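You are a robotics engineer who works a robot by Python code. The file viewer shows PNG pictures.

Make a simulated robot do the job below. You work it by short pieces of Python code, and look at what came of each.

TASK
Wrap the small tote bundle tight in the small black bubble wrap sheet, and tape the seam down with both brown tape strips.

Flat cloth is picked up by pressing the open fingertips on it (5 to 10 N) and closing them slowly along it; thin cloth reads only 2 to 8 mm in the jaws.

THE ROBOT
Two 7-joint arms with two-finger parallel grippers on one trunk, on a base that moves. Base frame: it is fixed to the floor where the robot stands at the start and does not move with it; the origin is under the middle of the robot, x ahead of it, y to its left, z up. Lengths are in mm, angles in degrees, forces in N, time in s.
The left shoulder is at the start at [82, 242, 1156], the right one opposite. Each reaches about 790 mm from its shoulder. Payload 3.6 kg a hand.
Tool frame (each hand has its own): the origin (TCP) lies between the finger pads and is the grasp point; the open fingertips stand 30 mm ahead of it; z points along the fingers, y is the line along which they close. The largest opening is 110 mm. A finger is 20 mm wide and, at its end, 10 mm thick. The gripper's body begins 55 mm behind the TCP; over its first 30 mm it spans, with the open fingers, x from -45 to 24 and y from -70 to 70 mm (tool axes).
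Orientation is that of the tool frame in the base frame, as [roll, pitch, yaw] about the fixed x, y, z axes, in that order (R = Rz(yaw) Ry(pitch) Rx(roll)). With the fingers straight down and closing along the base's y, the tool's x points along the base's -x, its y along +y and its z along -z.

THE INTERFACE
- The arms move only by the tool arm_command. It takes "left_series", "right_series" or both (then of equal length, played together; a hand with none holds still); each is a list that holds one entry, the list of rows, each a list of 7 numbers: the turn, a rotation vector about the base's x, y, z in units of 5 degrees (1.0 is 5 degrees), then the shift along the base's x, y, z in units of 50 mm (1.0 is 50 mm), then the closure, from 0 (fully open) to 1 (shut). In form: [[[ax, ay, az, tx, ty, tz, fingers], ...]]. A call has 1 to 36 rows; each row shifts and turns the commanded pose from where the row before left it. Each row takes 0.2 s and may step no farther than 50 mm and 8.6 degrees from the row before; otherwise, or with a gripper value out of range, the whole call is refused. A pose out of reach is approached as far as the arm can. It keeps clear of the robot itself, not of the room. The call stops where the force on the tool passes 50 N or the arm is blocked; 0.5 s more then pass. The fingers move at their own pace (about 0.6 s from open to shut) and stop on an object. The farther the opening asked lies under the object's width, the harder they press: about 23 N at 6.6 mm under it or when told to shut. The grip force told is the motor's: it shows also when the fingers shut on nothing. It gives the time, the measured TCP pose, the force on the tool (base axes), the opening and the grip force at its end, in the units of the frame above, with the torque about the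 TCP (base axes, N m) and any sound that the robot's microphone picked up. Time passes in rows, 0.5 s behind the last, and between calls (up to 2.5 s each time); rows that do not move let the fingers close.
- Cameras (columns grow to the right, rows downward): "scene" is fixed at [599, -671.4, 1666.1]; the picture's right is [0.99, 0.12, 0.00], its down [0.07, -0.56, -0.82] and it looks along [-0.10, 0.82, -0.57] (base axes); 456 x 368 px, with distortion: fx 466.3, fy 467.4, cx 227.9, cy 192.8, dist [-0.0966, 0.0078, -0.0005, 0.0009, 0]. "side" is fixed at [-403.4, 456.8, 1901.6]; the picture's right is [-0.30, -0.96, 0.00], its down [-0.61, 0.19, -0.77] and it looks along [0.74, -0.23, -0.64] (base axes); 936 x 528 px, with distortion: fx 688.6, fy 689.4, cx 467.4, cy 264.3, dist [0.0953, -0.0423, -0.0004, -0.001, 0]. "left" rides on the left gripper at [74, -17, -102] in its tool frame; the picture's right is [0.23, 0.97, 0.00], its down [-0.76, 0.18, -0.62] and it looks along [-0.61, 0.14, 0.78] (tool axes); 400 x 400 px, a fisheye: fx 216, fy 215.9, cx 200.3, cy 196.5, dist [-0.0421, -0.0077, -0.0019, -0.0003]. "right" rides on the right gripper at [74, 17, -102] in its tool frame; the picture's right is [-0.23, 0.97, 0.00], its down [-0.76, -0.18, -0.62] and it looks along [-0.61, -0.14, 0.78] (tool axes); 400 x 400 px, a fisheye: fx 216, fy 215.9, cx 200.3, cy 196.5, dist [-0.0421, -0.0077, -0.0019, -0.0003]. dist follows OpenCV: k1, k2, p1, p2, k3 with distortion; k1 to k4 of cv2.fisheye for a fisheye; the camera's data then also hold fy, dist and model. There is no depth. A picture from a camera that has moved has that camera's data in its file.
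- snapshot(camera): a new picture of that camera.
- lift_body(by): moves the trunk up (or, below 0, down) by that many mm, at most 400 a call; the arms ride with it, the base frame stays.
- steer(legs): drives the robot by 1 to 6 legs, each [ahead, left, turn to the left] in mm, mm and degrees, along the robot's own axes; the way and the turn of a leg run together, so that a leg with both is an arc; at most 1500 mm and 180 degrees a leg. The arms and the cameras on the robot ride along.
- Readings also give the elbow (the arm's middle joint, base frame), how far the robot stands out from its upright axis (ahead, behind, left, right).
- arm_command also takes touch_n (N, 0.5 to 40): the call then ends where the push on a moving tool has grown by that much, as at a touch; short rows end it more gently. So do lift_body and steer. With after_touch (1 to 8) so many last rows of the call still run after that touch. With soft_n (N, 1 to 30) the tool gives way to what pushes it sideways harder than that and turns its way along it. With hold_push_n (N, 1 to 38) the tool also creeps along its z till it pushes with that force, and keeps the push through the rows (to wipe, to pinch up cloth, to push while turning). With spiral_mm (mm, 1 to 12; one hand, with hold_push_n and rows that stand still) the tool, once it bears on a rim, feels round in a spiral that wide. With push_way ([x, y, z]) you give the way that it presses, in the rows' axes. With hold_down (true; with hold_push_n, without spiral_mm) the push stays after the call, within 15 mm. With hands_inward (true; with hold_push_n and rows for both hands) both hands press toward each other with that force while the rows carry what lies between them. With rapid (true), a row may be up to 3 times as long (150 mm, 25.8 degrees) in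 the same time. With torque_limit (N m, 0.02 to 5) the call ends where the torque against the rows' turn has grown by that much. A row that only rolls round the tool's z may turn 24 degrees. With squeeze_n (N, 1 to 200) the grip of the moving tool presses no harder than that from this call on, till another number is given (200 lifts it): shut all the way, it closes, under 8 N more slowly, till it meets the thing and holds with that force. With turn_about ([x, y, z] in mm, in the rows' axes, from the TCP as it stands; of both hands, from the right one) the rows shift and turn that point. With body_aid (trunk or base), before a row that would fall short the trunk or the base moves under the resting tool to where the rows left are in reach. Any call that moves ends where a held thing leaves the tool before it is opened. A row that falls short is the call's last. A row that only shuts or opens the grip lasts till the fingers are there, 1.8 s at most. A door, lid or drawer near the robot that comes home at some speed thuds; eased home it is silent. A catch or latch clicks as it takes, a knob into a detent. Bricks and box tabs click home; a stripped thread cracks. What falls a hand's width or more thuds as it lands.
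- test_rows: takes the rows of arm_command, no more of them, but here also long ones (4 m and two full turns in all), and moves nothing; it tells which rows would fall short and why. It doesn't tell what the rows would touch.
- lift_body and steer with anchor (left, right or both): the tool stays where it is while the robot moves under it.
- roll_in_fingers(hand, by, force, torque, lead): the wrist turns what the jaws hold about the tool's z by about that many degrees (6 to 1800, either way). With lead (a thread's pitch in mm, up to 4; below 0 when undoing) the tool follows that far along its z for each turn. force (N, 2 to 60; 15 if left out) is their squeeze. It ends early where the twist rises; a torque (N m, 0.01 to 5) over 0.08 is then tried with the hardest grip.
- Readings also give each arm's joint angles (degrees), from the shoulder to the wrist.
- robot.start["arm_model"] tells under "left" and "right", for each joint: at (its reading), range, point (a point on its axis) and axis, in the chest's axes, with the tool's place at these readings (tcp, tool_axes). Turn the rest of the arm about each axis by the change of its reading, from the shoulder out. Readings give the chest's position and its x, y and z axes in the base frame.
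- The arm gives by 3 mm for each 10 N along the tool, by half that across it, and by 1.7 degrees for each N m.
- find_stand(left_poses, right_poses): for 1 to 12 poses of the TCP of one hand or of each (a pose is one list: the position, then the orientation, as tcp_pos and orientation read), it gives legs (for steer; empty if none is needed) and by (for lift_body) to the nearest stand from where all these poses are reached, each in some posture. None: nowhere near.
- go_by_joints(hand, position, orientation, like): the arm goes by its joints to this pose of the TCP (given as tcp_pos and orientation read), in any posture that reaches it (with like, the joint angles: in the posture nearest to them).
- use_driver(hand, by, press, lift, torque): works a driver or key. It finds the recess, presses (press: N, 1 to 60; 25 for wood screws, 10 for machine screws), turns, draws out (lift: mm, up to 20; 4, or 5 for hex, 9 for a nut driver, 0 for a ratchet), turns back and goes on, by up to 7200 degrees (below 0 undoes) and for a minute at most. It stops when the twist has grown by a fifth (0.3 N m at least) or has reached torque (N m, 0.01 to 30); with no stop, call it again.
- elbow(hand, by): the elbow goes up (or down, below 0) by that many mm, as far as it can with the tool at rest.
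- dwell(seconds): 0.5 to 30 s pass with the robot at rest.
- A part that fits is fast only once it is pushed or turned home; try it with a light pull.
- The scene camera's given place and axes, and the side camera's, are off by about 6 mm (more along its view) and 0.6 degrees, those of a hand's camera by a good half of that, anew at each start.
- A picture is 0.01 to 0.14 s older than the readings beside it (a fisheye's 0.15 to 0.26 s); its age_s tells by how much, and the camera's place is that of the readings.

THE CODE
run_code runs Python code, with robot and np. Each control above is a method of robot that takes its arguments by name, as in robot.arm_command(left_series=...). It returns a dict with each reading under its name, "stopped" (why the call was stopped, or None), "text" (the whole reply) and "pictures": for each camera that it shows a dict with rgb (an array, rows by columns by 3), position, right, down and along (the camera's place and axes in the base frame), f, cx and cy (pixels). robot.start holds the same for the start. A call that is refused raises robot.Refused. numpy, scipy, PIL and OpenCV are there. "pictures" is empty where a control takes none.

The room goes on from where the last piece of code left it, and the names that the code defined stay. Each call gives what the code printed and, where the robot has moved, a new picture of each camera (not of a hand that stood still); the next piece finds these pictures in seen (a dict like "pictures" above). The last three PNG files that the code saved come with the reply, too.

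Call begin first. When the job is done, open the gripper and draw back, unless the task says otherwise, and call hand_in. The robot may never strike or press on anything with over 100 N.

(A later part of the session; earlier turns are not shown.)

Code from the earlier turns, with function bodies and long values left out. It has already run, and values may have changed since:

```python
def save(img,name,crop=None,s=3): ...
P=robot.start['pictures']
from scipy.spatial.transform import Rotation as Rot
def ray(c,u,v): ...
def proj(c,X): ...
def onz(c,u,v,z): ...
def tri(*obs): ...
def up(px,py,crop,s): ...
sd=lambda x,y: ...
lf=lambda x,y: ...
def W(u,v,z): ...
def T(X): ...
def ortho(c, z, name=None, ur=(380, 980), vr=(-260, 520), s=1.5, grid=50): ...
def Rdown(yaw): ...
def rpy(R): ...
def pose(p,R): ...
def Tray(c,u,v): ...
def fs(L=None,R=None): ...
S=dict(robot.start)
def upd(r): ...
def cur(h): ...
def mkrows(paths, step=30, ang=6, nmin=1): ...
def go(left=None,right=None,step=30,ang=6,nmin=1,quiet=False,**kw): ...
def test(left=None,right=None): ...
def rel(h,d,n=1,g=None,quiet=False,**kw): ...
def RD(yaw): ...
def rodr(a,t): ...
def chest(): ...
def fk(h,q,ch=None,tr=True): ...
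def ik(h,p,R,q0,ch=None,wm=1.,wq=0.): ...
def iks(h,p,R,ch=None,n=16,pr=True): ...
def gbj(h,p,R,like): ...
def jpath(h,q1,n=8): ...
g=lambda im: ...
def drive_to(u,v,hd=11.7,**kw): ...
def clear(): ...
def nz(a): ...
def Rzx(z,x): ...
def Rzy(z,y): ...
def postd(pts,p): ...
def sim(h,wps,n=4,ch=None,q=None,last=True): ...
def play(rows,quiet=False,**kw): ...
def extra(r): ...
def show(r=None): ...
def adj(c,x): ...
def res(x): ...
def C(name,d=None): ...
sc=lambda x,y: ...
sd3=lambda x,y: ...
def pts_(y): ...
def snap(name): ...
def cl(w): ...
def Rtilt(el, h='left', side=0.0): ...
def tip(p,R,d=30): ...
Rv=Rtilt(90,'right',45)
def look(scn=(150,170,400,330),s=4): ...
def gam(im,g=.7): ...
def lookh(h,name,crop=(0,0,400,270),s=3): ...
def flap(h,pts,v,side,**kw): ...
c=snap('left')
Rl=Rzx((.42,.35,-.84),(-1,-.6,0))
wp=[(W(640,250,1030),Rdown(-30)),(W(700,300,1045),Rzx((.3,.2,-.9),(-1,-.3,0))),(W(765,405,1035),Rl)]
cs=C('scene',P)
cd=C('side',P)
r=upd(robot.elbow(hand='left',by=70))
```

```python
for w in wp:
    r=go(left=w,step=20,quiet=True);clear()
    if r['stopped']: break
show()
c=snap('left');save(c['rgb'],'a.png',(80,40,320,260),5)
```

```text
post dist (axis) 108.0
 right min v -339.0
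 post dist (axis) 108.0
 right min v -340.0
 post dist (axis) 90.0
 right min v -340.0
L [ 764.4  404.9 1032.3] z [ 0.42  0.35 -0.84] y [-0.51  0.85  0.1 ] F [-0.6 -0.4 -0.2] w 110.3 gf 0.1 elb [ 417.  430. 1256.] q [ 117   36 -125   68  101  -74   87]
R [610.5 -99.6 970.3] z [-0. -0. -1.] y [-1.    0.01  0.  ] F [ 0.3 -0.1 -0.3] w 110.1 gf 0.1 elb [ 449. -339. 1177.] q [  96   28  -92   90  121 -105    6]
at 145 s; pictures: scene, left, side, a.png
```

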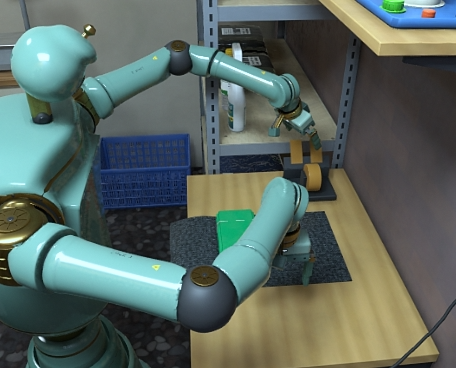

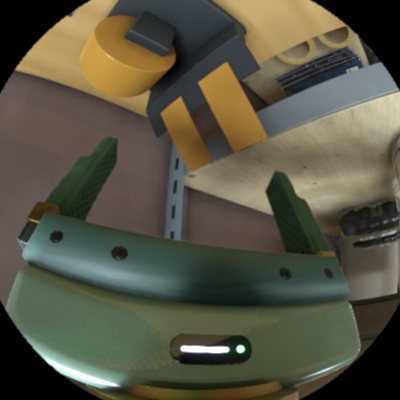

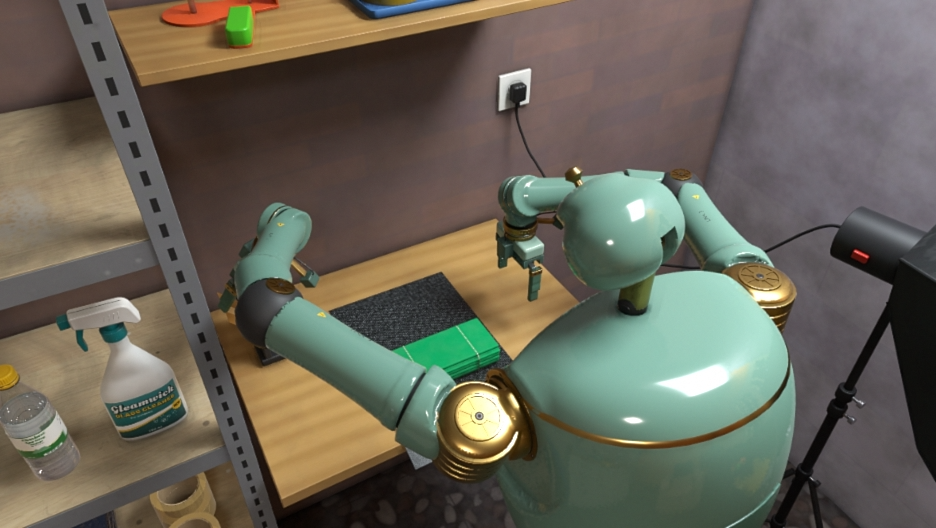

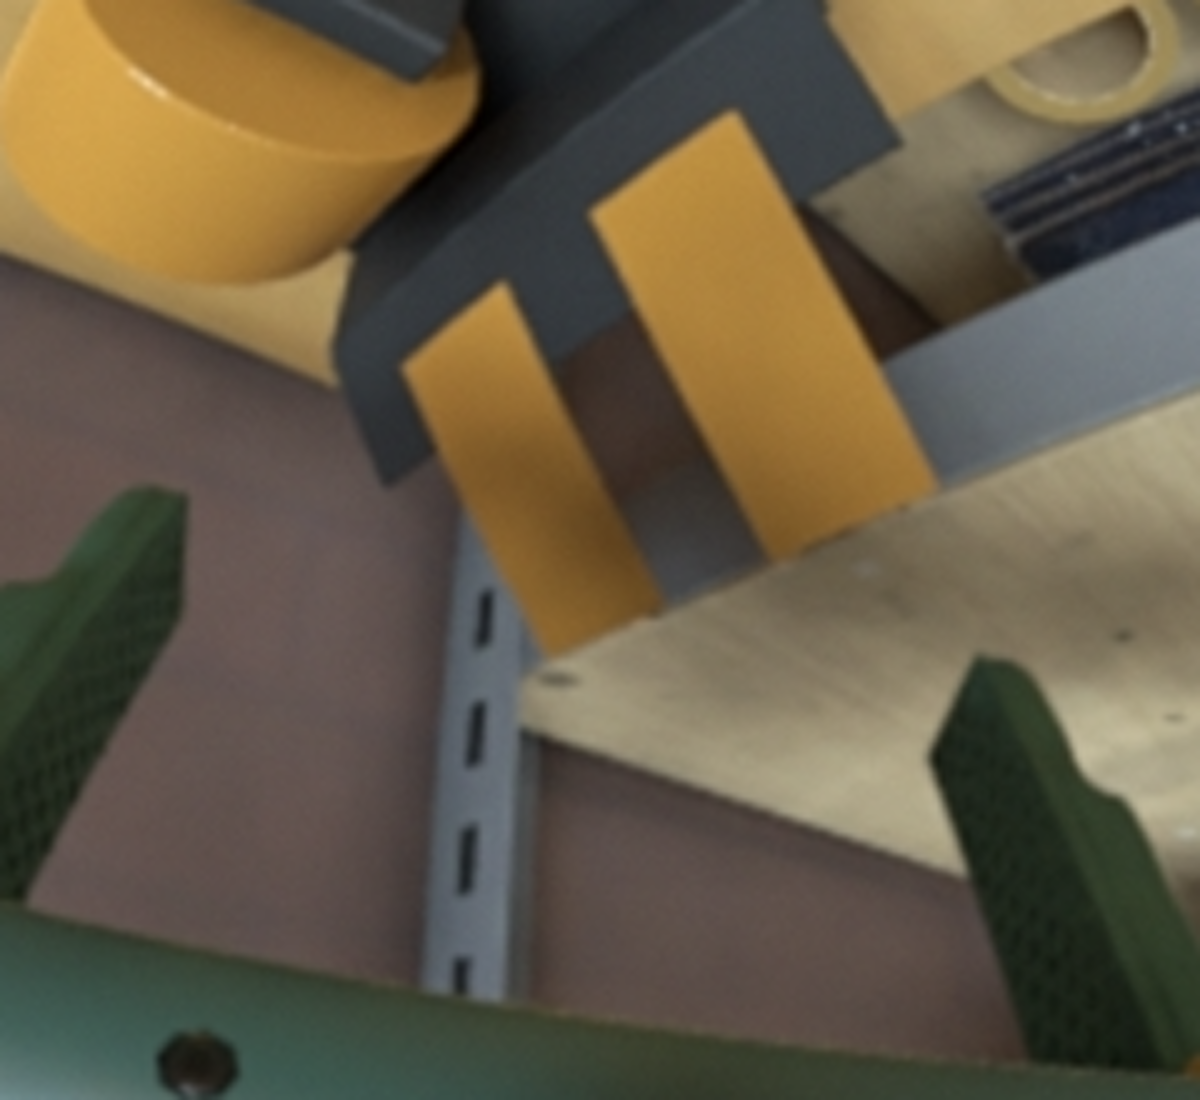

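```python
go(left=[wp[1],(W(690,230,1000),Rdown(-40))],step=20,quiet=True);clear()
go(left=(W(690,230,1000),Rdown(-40)),right=[(W(550,116,960),Rdown(90))],quiet=True) if False else None
go(left=(W(640,300,1040),Rdown(-60)),quiet=True);clear()
go(right=[(W(550,116,985),Rdown(90)),(W(550,116,940),Rdown(90))])
c=snap('right');ortho(c,900,'a.png',ur=(470,640),vr=(-20,200),s=4,grid=10);
```

```text
post dist (axis) 124.0
 right min v -338.0
 post dist (axis) 81.0
 right min v -338.0
L [ 638.9  301.5 1040.4] z [-0. -0. -1.] y [ 0.86  0.5  -0.  ] F [ 0.6 -1.  -0.7] w 110.3 gf 0.0 elb [ 396.  461. 1243.] q [ 110   44 -102   85  132 -105   13]
R [547.9 116.4 938.5] z [-0.  0. -1.] y [-1. -0.  0.] F [0.4 0.4 0.9] w 110.1 gf 0.0 elb [ 467. -160. 1166.] q [  93   -5  -96   73  118 -100   20]
at 153 s; pictures: scene, right, left, side, a.png
```

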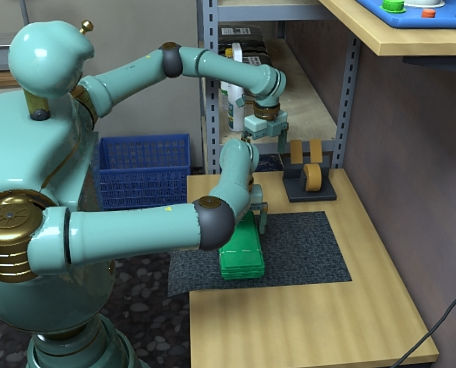

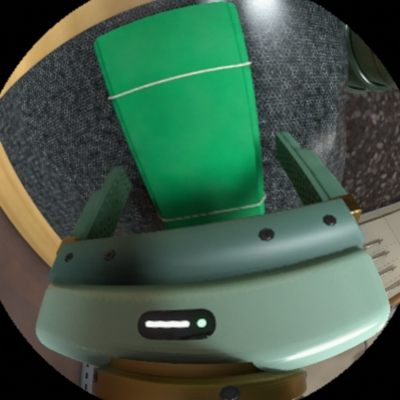

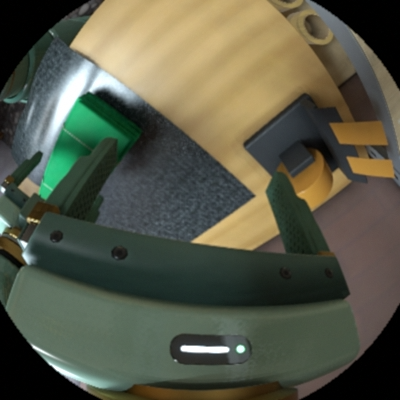

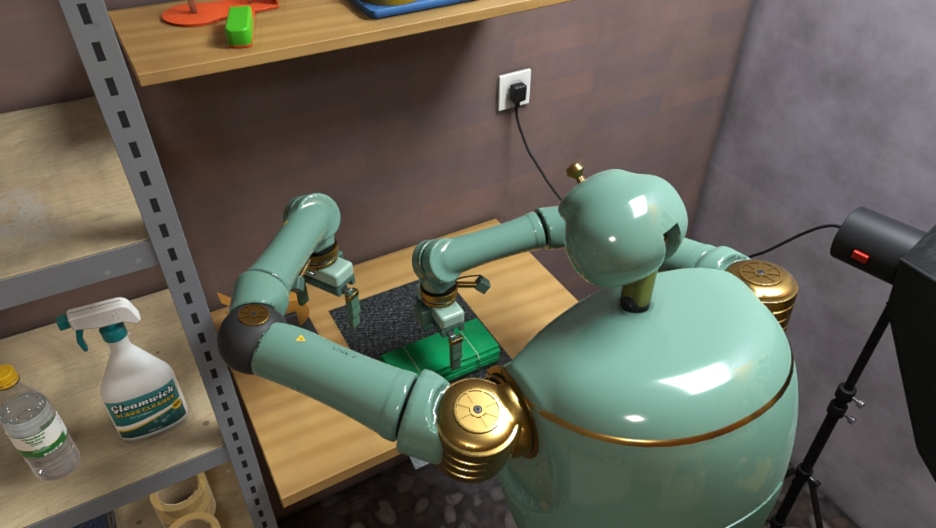

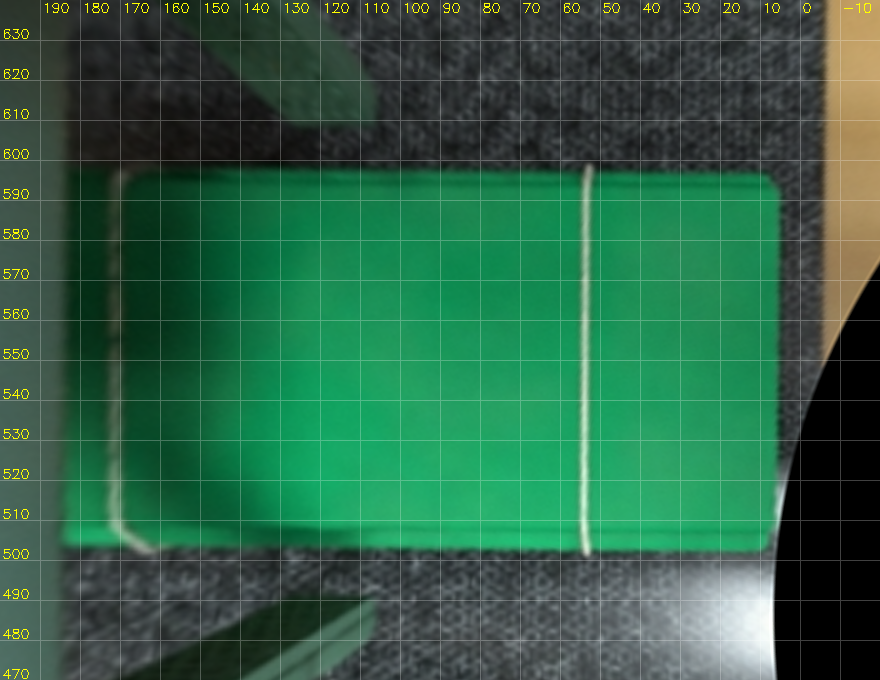

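```python
go(right=(W(550.5,117,938),Rdown(90)),quiet=True)
r=go(right=(W(550.5,117,889),Rdown(90)),step=5,touch_n=4)
if not r['stopped']:
    play({'right':[[0,0,0,0,0,0,cl(w)] for w in(100,90,82,75,75,75,75)]})
    rel('right',(0,0,10),n=2,quiet=True);rel('right',(17,0,0),n=2)
    r=rel('right',(0,0,-11),n=6,touch_n=3)
    play({'right':[[0,0,0,0,0,0,cl(w)] for w in(85,95,105,110,110)]})
```

```text
L [ 639.   301.4 1040.2] z [-0. -0. -1.] y [ 0.86  0.5  -0.  ] F [-0.2  0.6 -0.3] w 110.3 gf 0.1 elb [ 396.  461. 1243.] q [ 110   44 -102   85  132 -105   13]
R [550.9 117.3 889.4] z [ 0.01  0.   -1.  ] y [-1.   -0.   -0.01] F [-0.1 -0.4 -0.1] w 110.1 gf 0.1 elb [ 462. -154. 1136.] q [ 87  -7 -98  69 111 -96  17]
L [ 639.   301.4 1040.3] z [-0. -0. -1.] y [ 0.86  0.5  -0.  ] F [-0.6  0.6 -0.2] w 110.3 gf 0.0 elb [ 396.  461. 1243.] q [ 110   44 -102   85  132 -105   13]
R [549.6 118.7 889.3] z [ 0.01 -0.   -1.  ] y [-1.   -0.   -0.01] F [-0.  -0.6 -0.4] w 77.6 gf 8.9 elb [ 459. -151. 1134.] q [ 87  -7 -98  69 111 -96  17]
L [ 639.   301.5 1040.2] z [-0. -0. -1.] y [ 0.86  0.5  -0.  ] F [-0.8 -0.2  0.4] w 110.3 gf 0.0 elb [ 396.  461. 1243.] q [ 110   44 -102   85  132 -105   13]
R [566.  118.7 899.9] z [ 0.01 -0.   -1.  ] y [-1.    0.   -0.01] F [-0.1  0.2 -1.4] w 77.1 gf 8.7 elb [ 461. -146. 1140.] q [ 88  -8 -97  65 112 -97  14]
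L [ 639.1  301.5 1040.1] z [-0. -0. -1.] y [ 0.86  0.5  -0.  ] F [-0.2 -0.3 -0.2] w 110.3 gf 0.0 elb [ 396.  461. 1243.] q [ 110   44 -102   85  132 -105   13]
R [566.9 118.  889. ] z [ 0.01 -0.   -1.  ] y [-1.    0.   -0.01] F [-0.7 -0.8 -2.3] w 77.1 gf 8.9 elb [ 455. -145. 1134.] q [ 86  -8 -97  64 111 -96  13]
L [ 639.   301.4 1040.2] z [-0. -0. -1.] y [ 0.86  0.5  -0.  ] F [-0.1  0.2  0. ] w 110.3 gf 0.1 elb [ 396.  461. 1243.] q [ 110   44 -102   85  132 -105   13]
R [566.9 117.8 888.8] z [ 0. -0. -1.] y [-1.  0. -0.] F [-0.3  0.1  0.5] w 109.8 gf 0.1 elb [ 458. -144. 1131.] q [ 86  -8 -97  64 111 -96  13]
at 163 s; pictures: scene, right, side
```

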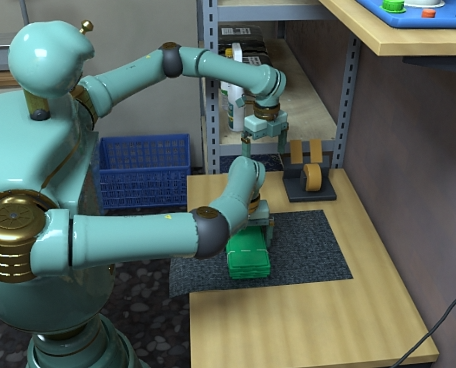

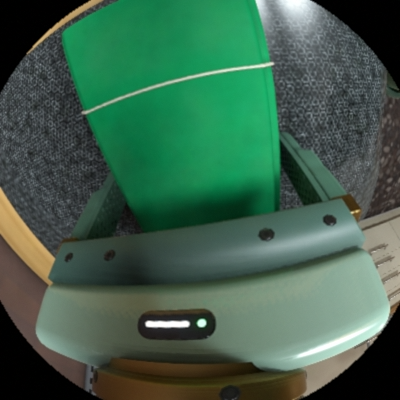

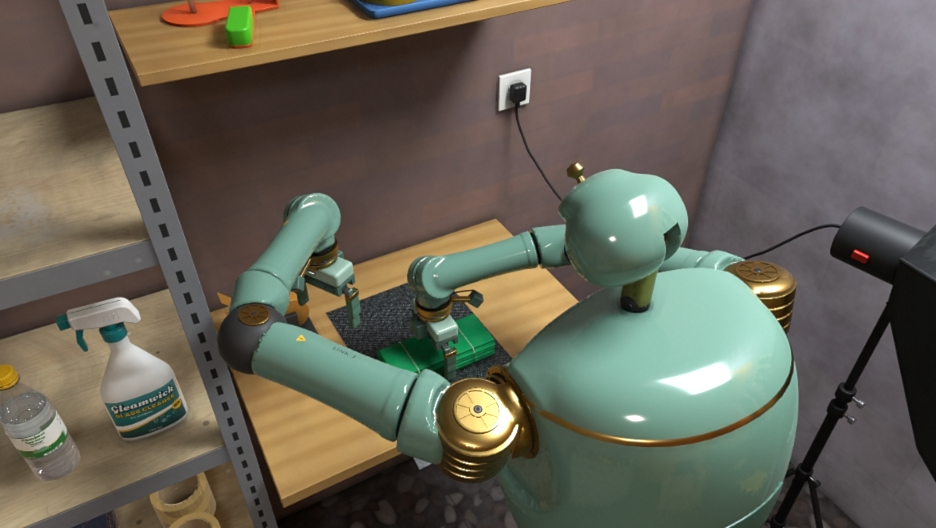

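```python
r=rel('right',(0,0,-10),n=5,touch_n=3,quiet=True)
r=rel('right',(-72,0,0),n=14,hold_push_n=4)
go(right=[(W(495,118,960),None),(W(540,110,1060),Rdown(90))],quiet=True)
c=snap('right');ortho(c,852,'a.png',ur=(300,780),vr=(-80,320),s=2,grid=20);ortho(c,899,'c.png',ur=(400,600),vr=(-40,280),s=3,grid=20)
c=snap('scene');ortho(c,852,'b.png',ur=(300,780),vr=(-80,320),s=2,grid=20);
```

```text
>> stopped in row 5 (right hand): the force on the tool changed by as much as was asked; the commanded pose now lies on the row's line, as far along as the tool got
L [ 638.8  301.4 1040.3] z [-0. -0. -1.] y [ 0.86  0.5  -0.  ] F [-0.2  0.  -0.2] w 110.3 gf 0.1 elb [ 396.  461. 1243.] q [ 110   44 -102   85  132 -105   13]
R [496.5 119.3 883.5] z [ 0. -0. -1.] y [-1.  0. -0.] F [1.4 0.8 3.2] w 109.4 gf 0.0 elb [ 464. -162. 1132.] q [  87   -5 -101   82  109  -95   28]
at 169 s; pictures: scene, right, side, a.png, c.png, b.png
```

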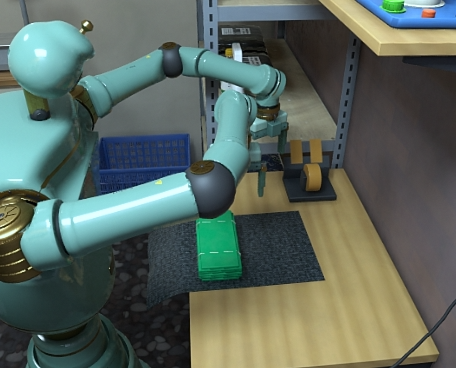

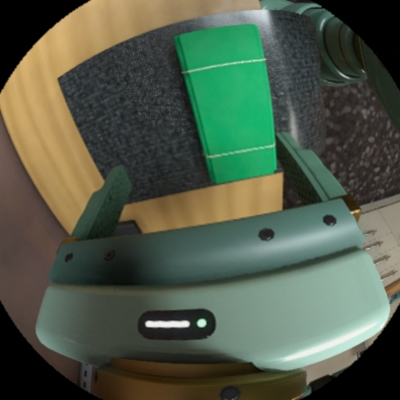

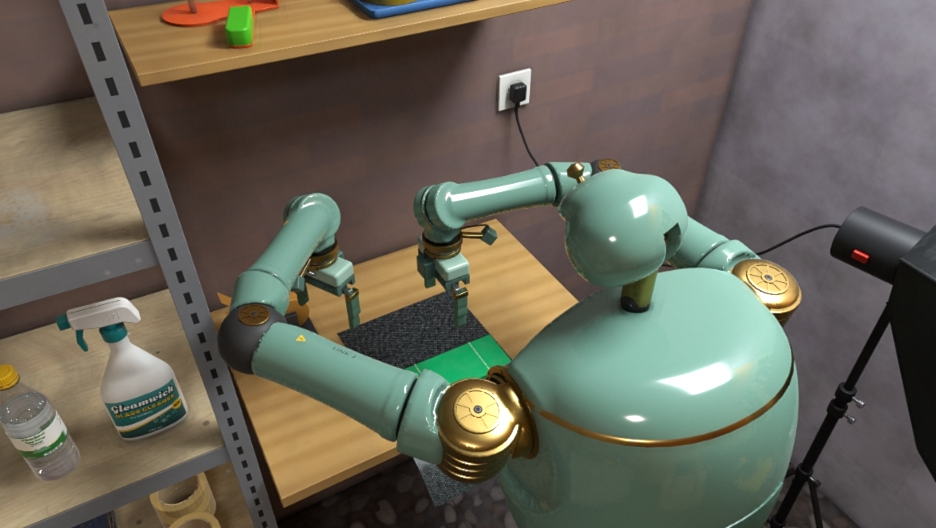

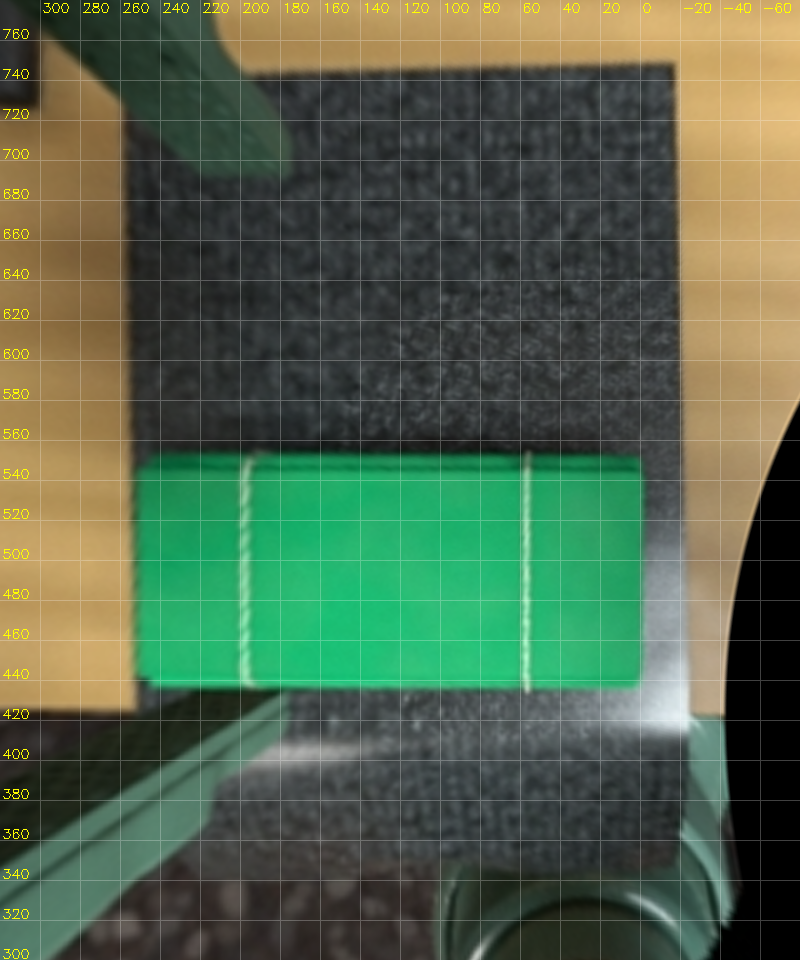

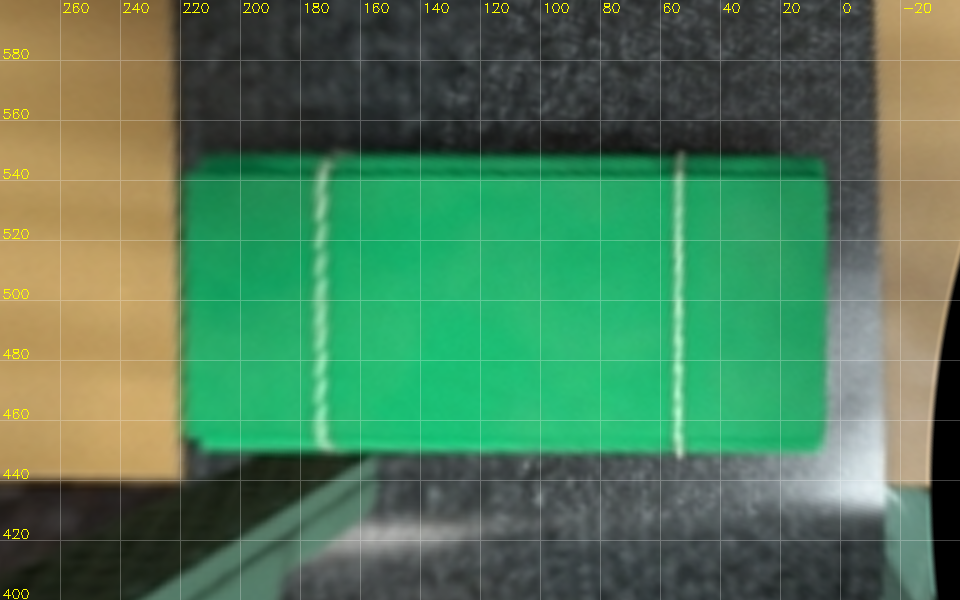

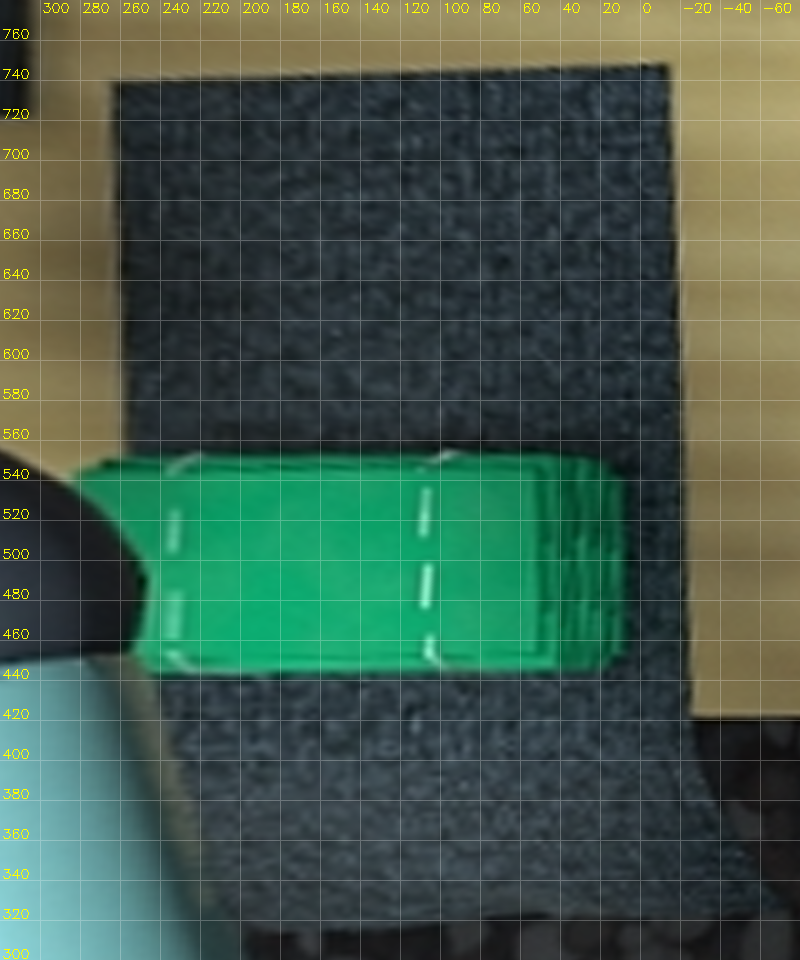

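```python
def yawR(R,a): return Rot.from_euler('z',a,degrees=True).as_matrix()@R
go(right=[(W(560,-60,1000),Rtilt(90,'right',20)),(W(600,-110,945),Rv)],quiet=True)
r=upd(robot.lift_body(by=-30));print(T(S['chest position']))
go(right=(W(600,-110,945),Rv),quiet=True)
Rp=yawR(Rtilt(90,'left',0),1.6)
wp=[(W(690,200,980),Rp,cl(56)),(W(708,123,910),Rp),(W(708,123,882),Rp),(W(681,123,882),Rp)]
sim('left',wp);test(left=wp);
```

```text
[ 151.    22.4 1167.9]
l [690. 200. 980.] err 0.0 margin 35 post 80 elb [ 462.  377. 1152.] wrist [ 690.  200. 1170.] [  96   26  -83   70  124 -115   -7]
l [708. 123. 910.] err 0.0 margin 34 post 144 elb [ 476.  295. 1104.] wrist [ 708.  123. 1100.] [  87   11  -78   54  110 -110  -11]
l [708. 123. 882.] err 0.0 margin 33 post 209 elb [ 472.  289. 1085.] wrist [ 708.  123. 1072.] [  83   10  -75   52  105 -109  -13]
l [681. 123. 882.] err 0.0 margin 34 post 186 elb [ 467.  318. 1082.] wrist [ 681.  123. 1072.] [  83   15  -78   65  107 -109   -5]
every row is in reach
at 174 s; pictures: scene, right, left, side
```

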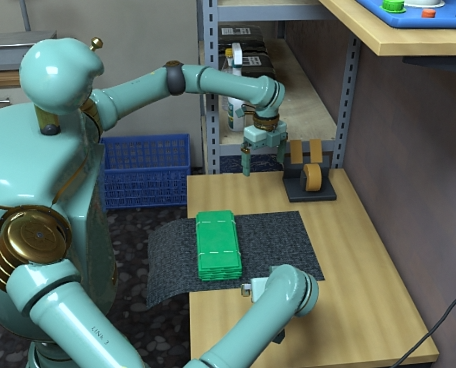

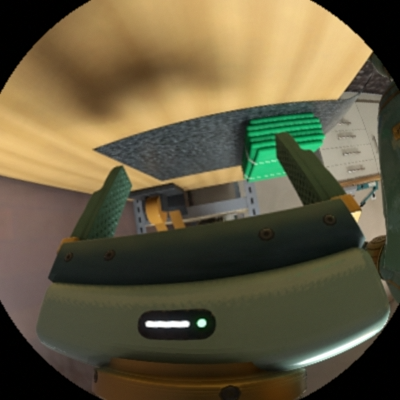

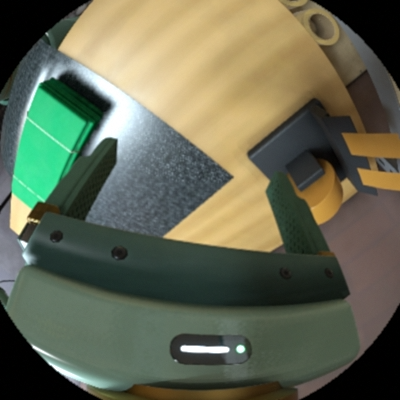

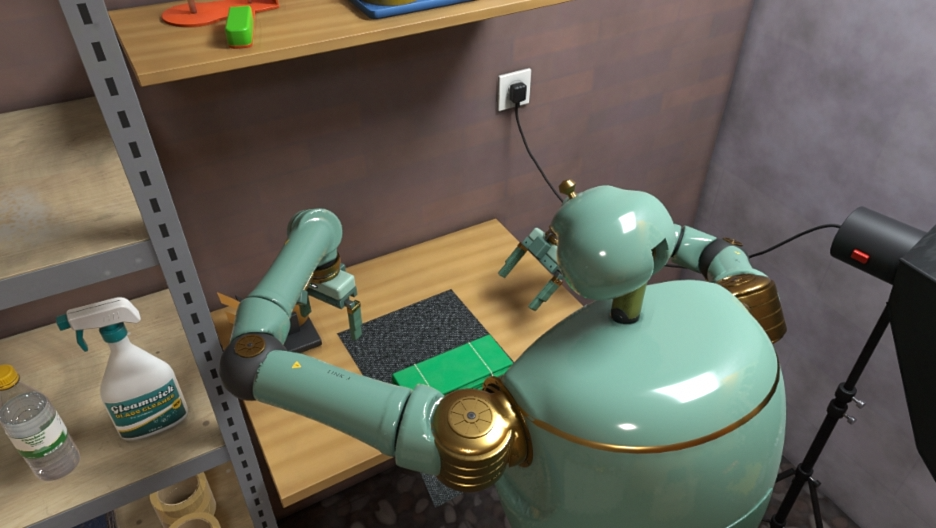

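```python
go(left=wp[:2],step=20,quiet=True);clear()
go(left=(W(708,123,890),Rp),quiet=True)
r=rel('left',(0,0,-12),n=6,touch_n=4)
lookh('left','c.png')
d=W(-27,-.75,0)/16/50
rows=[[0,0,0,0,0,0,cl(56)]]*4+[[0,0,0,*map(float,d),cl(56*(1-(k+1)/16))] for k in range(16)]+[[0,0,0,0,0,0,1.]]*3
r=play({'left':rows},hold_push_n=7)
look();lookh('right','b.png');
```

```text
post dist (axis) 209.0
 right min v -422.0
>> stopped in row 6 (left hand): the force on the tool changed by as much as was asked; the commanded pose now lies on the row's line, as far along as the tool got
L [707.  122.4 882.9] z [-0.  0. -1.] y [ 1.    0.03 -0.  ] F [ 0.2 -0.2  1.5] w 56.0 gf 0.1 elb [ 476.  294. 1104.] q [  88   10  -86   52  111 -102  -15]
R [ 600.4 -113.   943.8] z [ 0.    0.71 -0.7 ] y [-1.  0. -0.] F [-0.5 -0.2  0.2] w 109.8 gf 0.0 elb [ 371. -418. 1041.] q [ 63  45 -54  97 124 -83 -27]
L [680.8 122.2 882.8] z [ 0.   -0.01 -1.  ] y [1.   0.03 0.  ] F [2.1 0.2 7.3] w 3.5 gf 21.0 elb [ 470.  320. 1102.] q [  87   15  -87   64  111 -102   -8]
R [ 600.2 -113.1  943.9] z [-0.    0.71 -0.7 ] y [-1. -0. -0.] F [-1.1 -0.1  0.5] w 109.8 gf 0.0 elb [ 371. -418. 1041.] q [ 63  45 -54  97 124 -83 -27]
at 185 s; pictures: scene, left, side, c.png, a.png, b.png
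```

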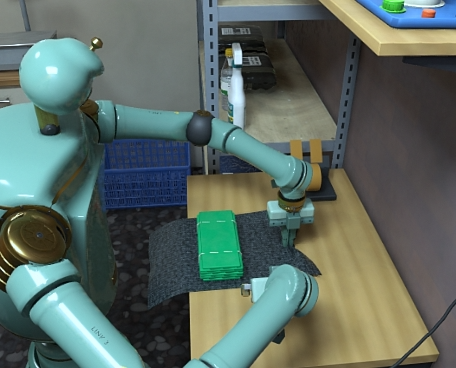

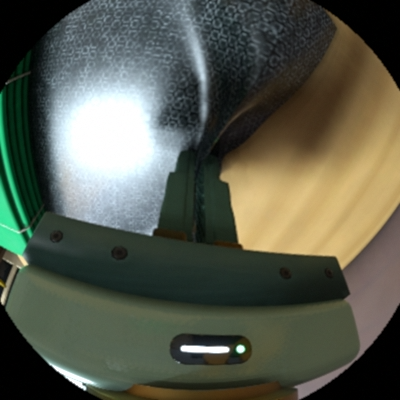

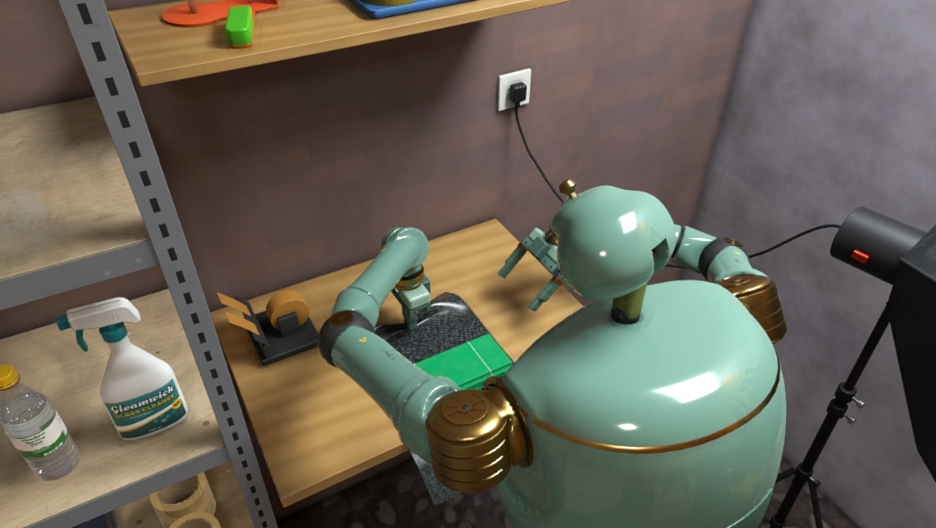

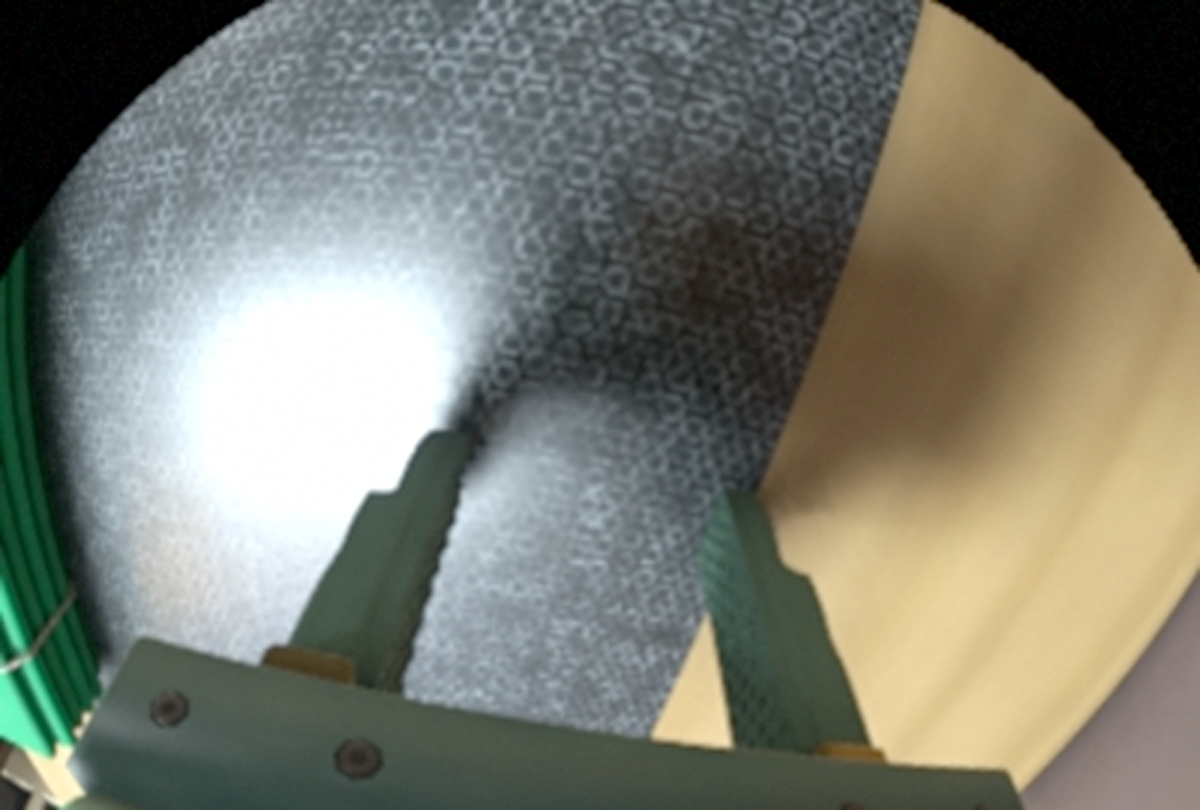

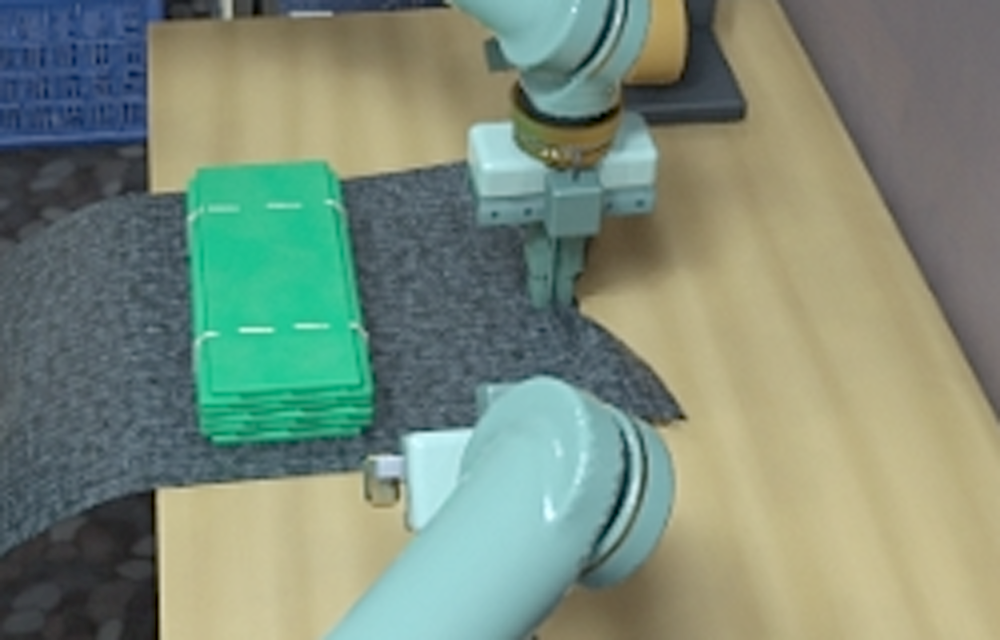

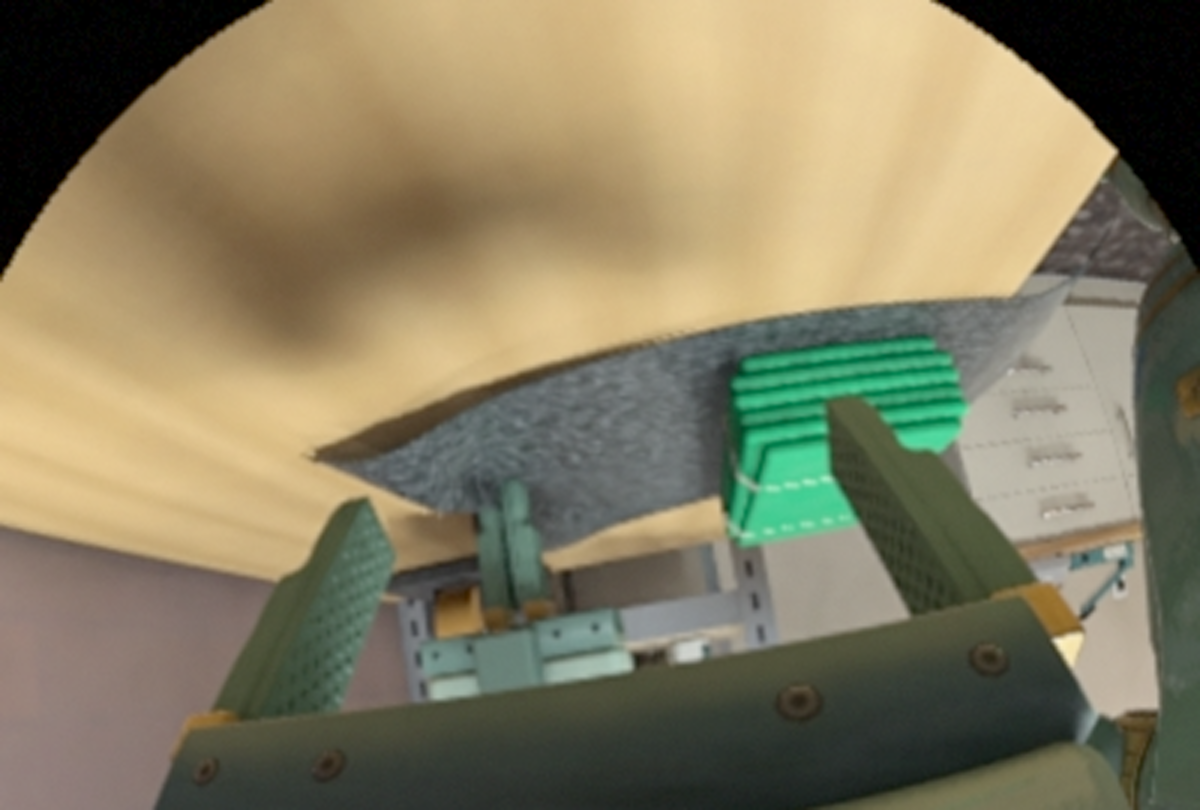

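```python
def flap2(h,pts,side,yaw=0,**kw):
    w=[]
    for u,v,z,el in pts:
        R=yawR(Rtilt(el,h,side),yaw);w.append((tip((u,v,z),R),R))
    if kw.pop('dry',False): sim(h,w);test(**{h:w});return
    return go(**{h:w},**kw)
pts=[(676,122,870,90),(662,121,900,90),(632,120,942,90),(590,119,968,88),(545,118,975,85)]
flap2('left',pts+[(505,117,962,82),(474,116,918,80)],0,1,dry=True)
flap2('left',pts,0,1,step=10)
look();lookh('right','b.png');clear()
```

```text
l [676. 122. 900.] err 0.0 margin 38 post 179 elb [ 469.  324. 1097.] wrist [ 676.  122. 1090.] [  86   16  -80   67  111 -110   -4]
l [662. 121. 930.] err 0.0 margin 40 post 166 elb [ 470.  338. 1118.] wrist [ 662.  121. 1120.] [  90   19  -83   74  116 -112    2]
l [632. 120. 972.] err 0.0 margin 40 post 145 elb [ 468.  358. 1154.] wrist [ 632.  120. 1162.] [  97   23  -87   84  124 -112    9]
l [589. 119. 998.] err 0.0 margin 37 post 124 elb [ 459.  381. 1182.] wrist [ 582.  119. 1188.] [ 103   27  -90   98  127 -110   17]
l [ 542.  118. 1005.] err 0.0 margin 33 post 111 elb [ 451.  397. 1198.] wrist [ 526.  118. 1194.] [ 106   30  -93  111  125 -107   26]
l [501. 117. 992.] err 0.0 margin 21 post 105 elb [ 448.  404. 1198.] wrist [ 474.  116. 1180.] [ 107   32  -95  123  119 -104   35]
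l [469. 116. 948.] err 0.0 margin 14 post 105 elb [ 450.  403. 1166.] wrist [ 436.  115. 1135.] [ 101   31  -98  130  109 -104   43]
every row is in reach
L [ 541.4  119.  1001.4] z [ 0.08  0.   -1.  ] y [1.   0.02 0.08] F [-0.2  0.1  0.5] w 3.5 gf 20.4 elb [ 452.  398. 1188.] q [ 104   30  -91  111  125 -109   27]
R [ 600.6 -113.   943.8] z [-0.    0.71 -0.7 ] y [-1. -0. -0.] F [-1.3  0.4  0.7] w 109.8 gf 0.1 elb [ 371. -418. 1041.] q [ 63  45 -54  97 124 -83 -27]
 post dist (axis) 111.0
 right min v -422.0
at 190 s; pictures: scene, left, side, a.png, b.png
```

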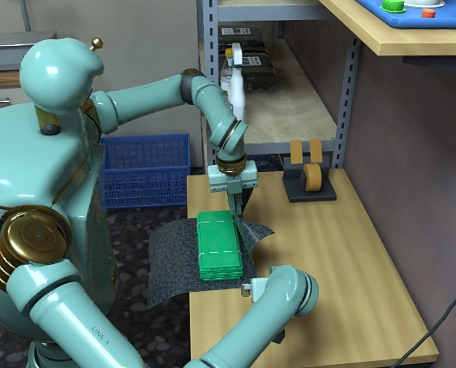

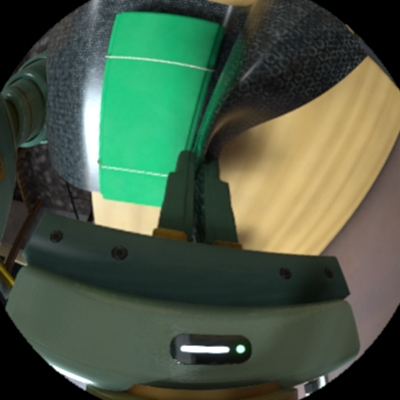

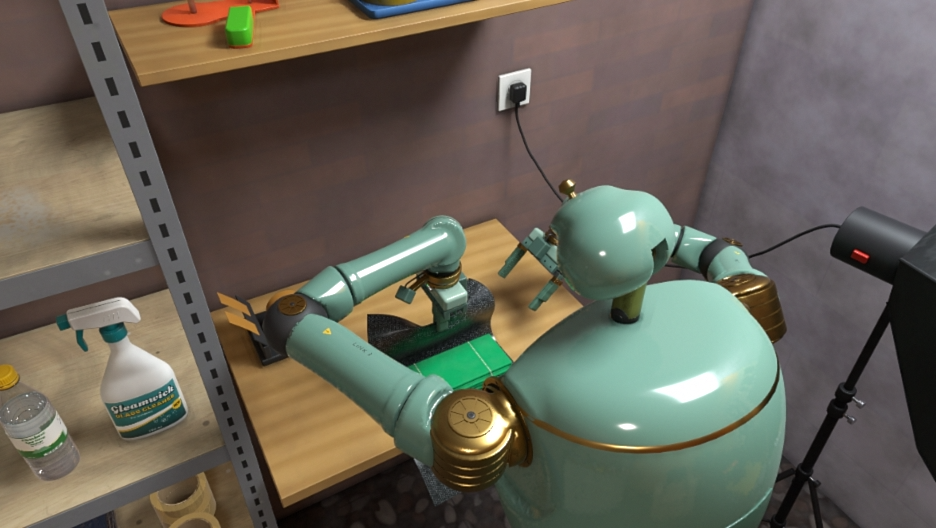

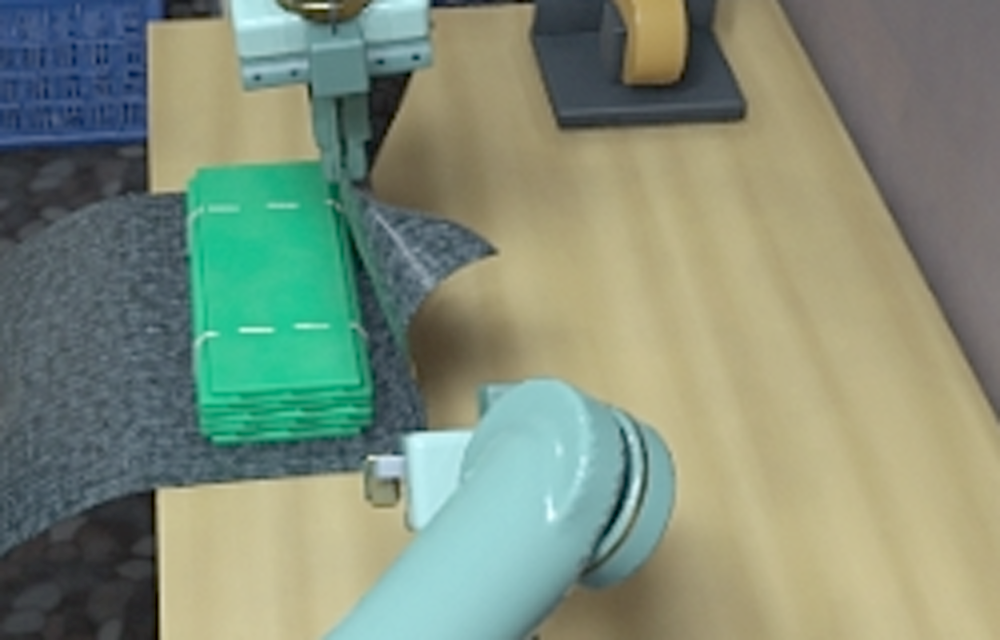

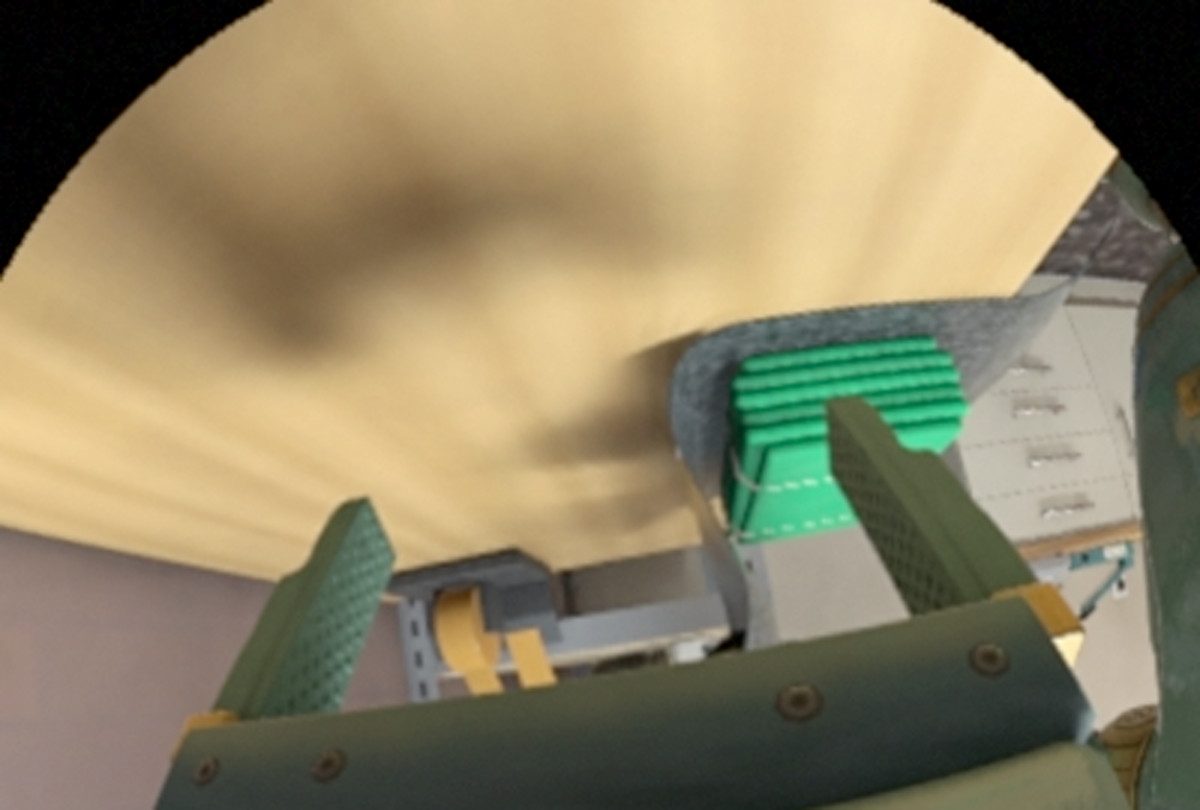

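```python
flap2('left',[(505,117,962,82),(482,116,940,80),(472,116,920,78)],0,1,step=8)
go(right=(W(520,-110,945),Rv),quiet=True)
look((130,160,380,320));lookh('right','b.png');lookh('left','c.png');
```

```text
L [466.2 113.1 948.5] z [ 0.21  0.   -0.98] y [0.98 0.01 0.21] F [0.8 0.1 1.8] w 3.5 gf 20.6 elb [ 452.  401. 1169.] q [ 101   30  -98  131  108 -105   46]
R [ 600.6 -112.8  943.8] z [-0.    0.71 -0.7 ] y [-1. -0. -0.] F [-0.3  0.3 -0.5] w 109.8 gf 0.1 elb [ 371. -418. 1041.] q [ 63  45 -54  97 124 -83 -27]
at 195 s; pictures: scene, right, left, side, a.png, b.png, c.png
```

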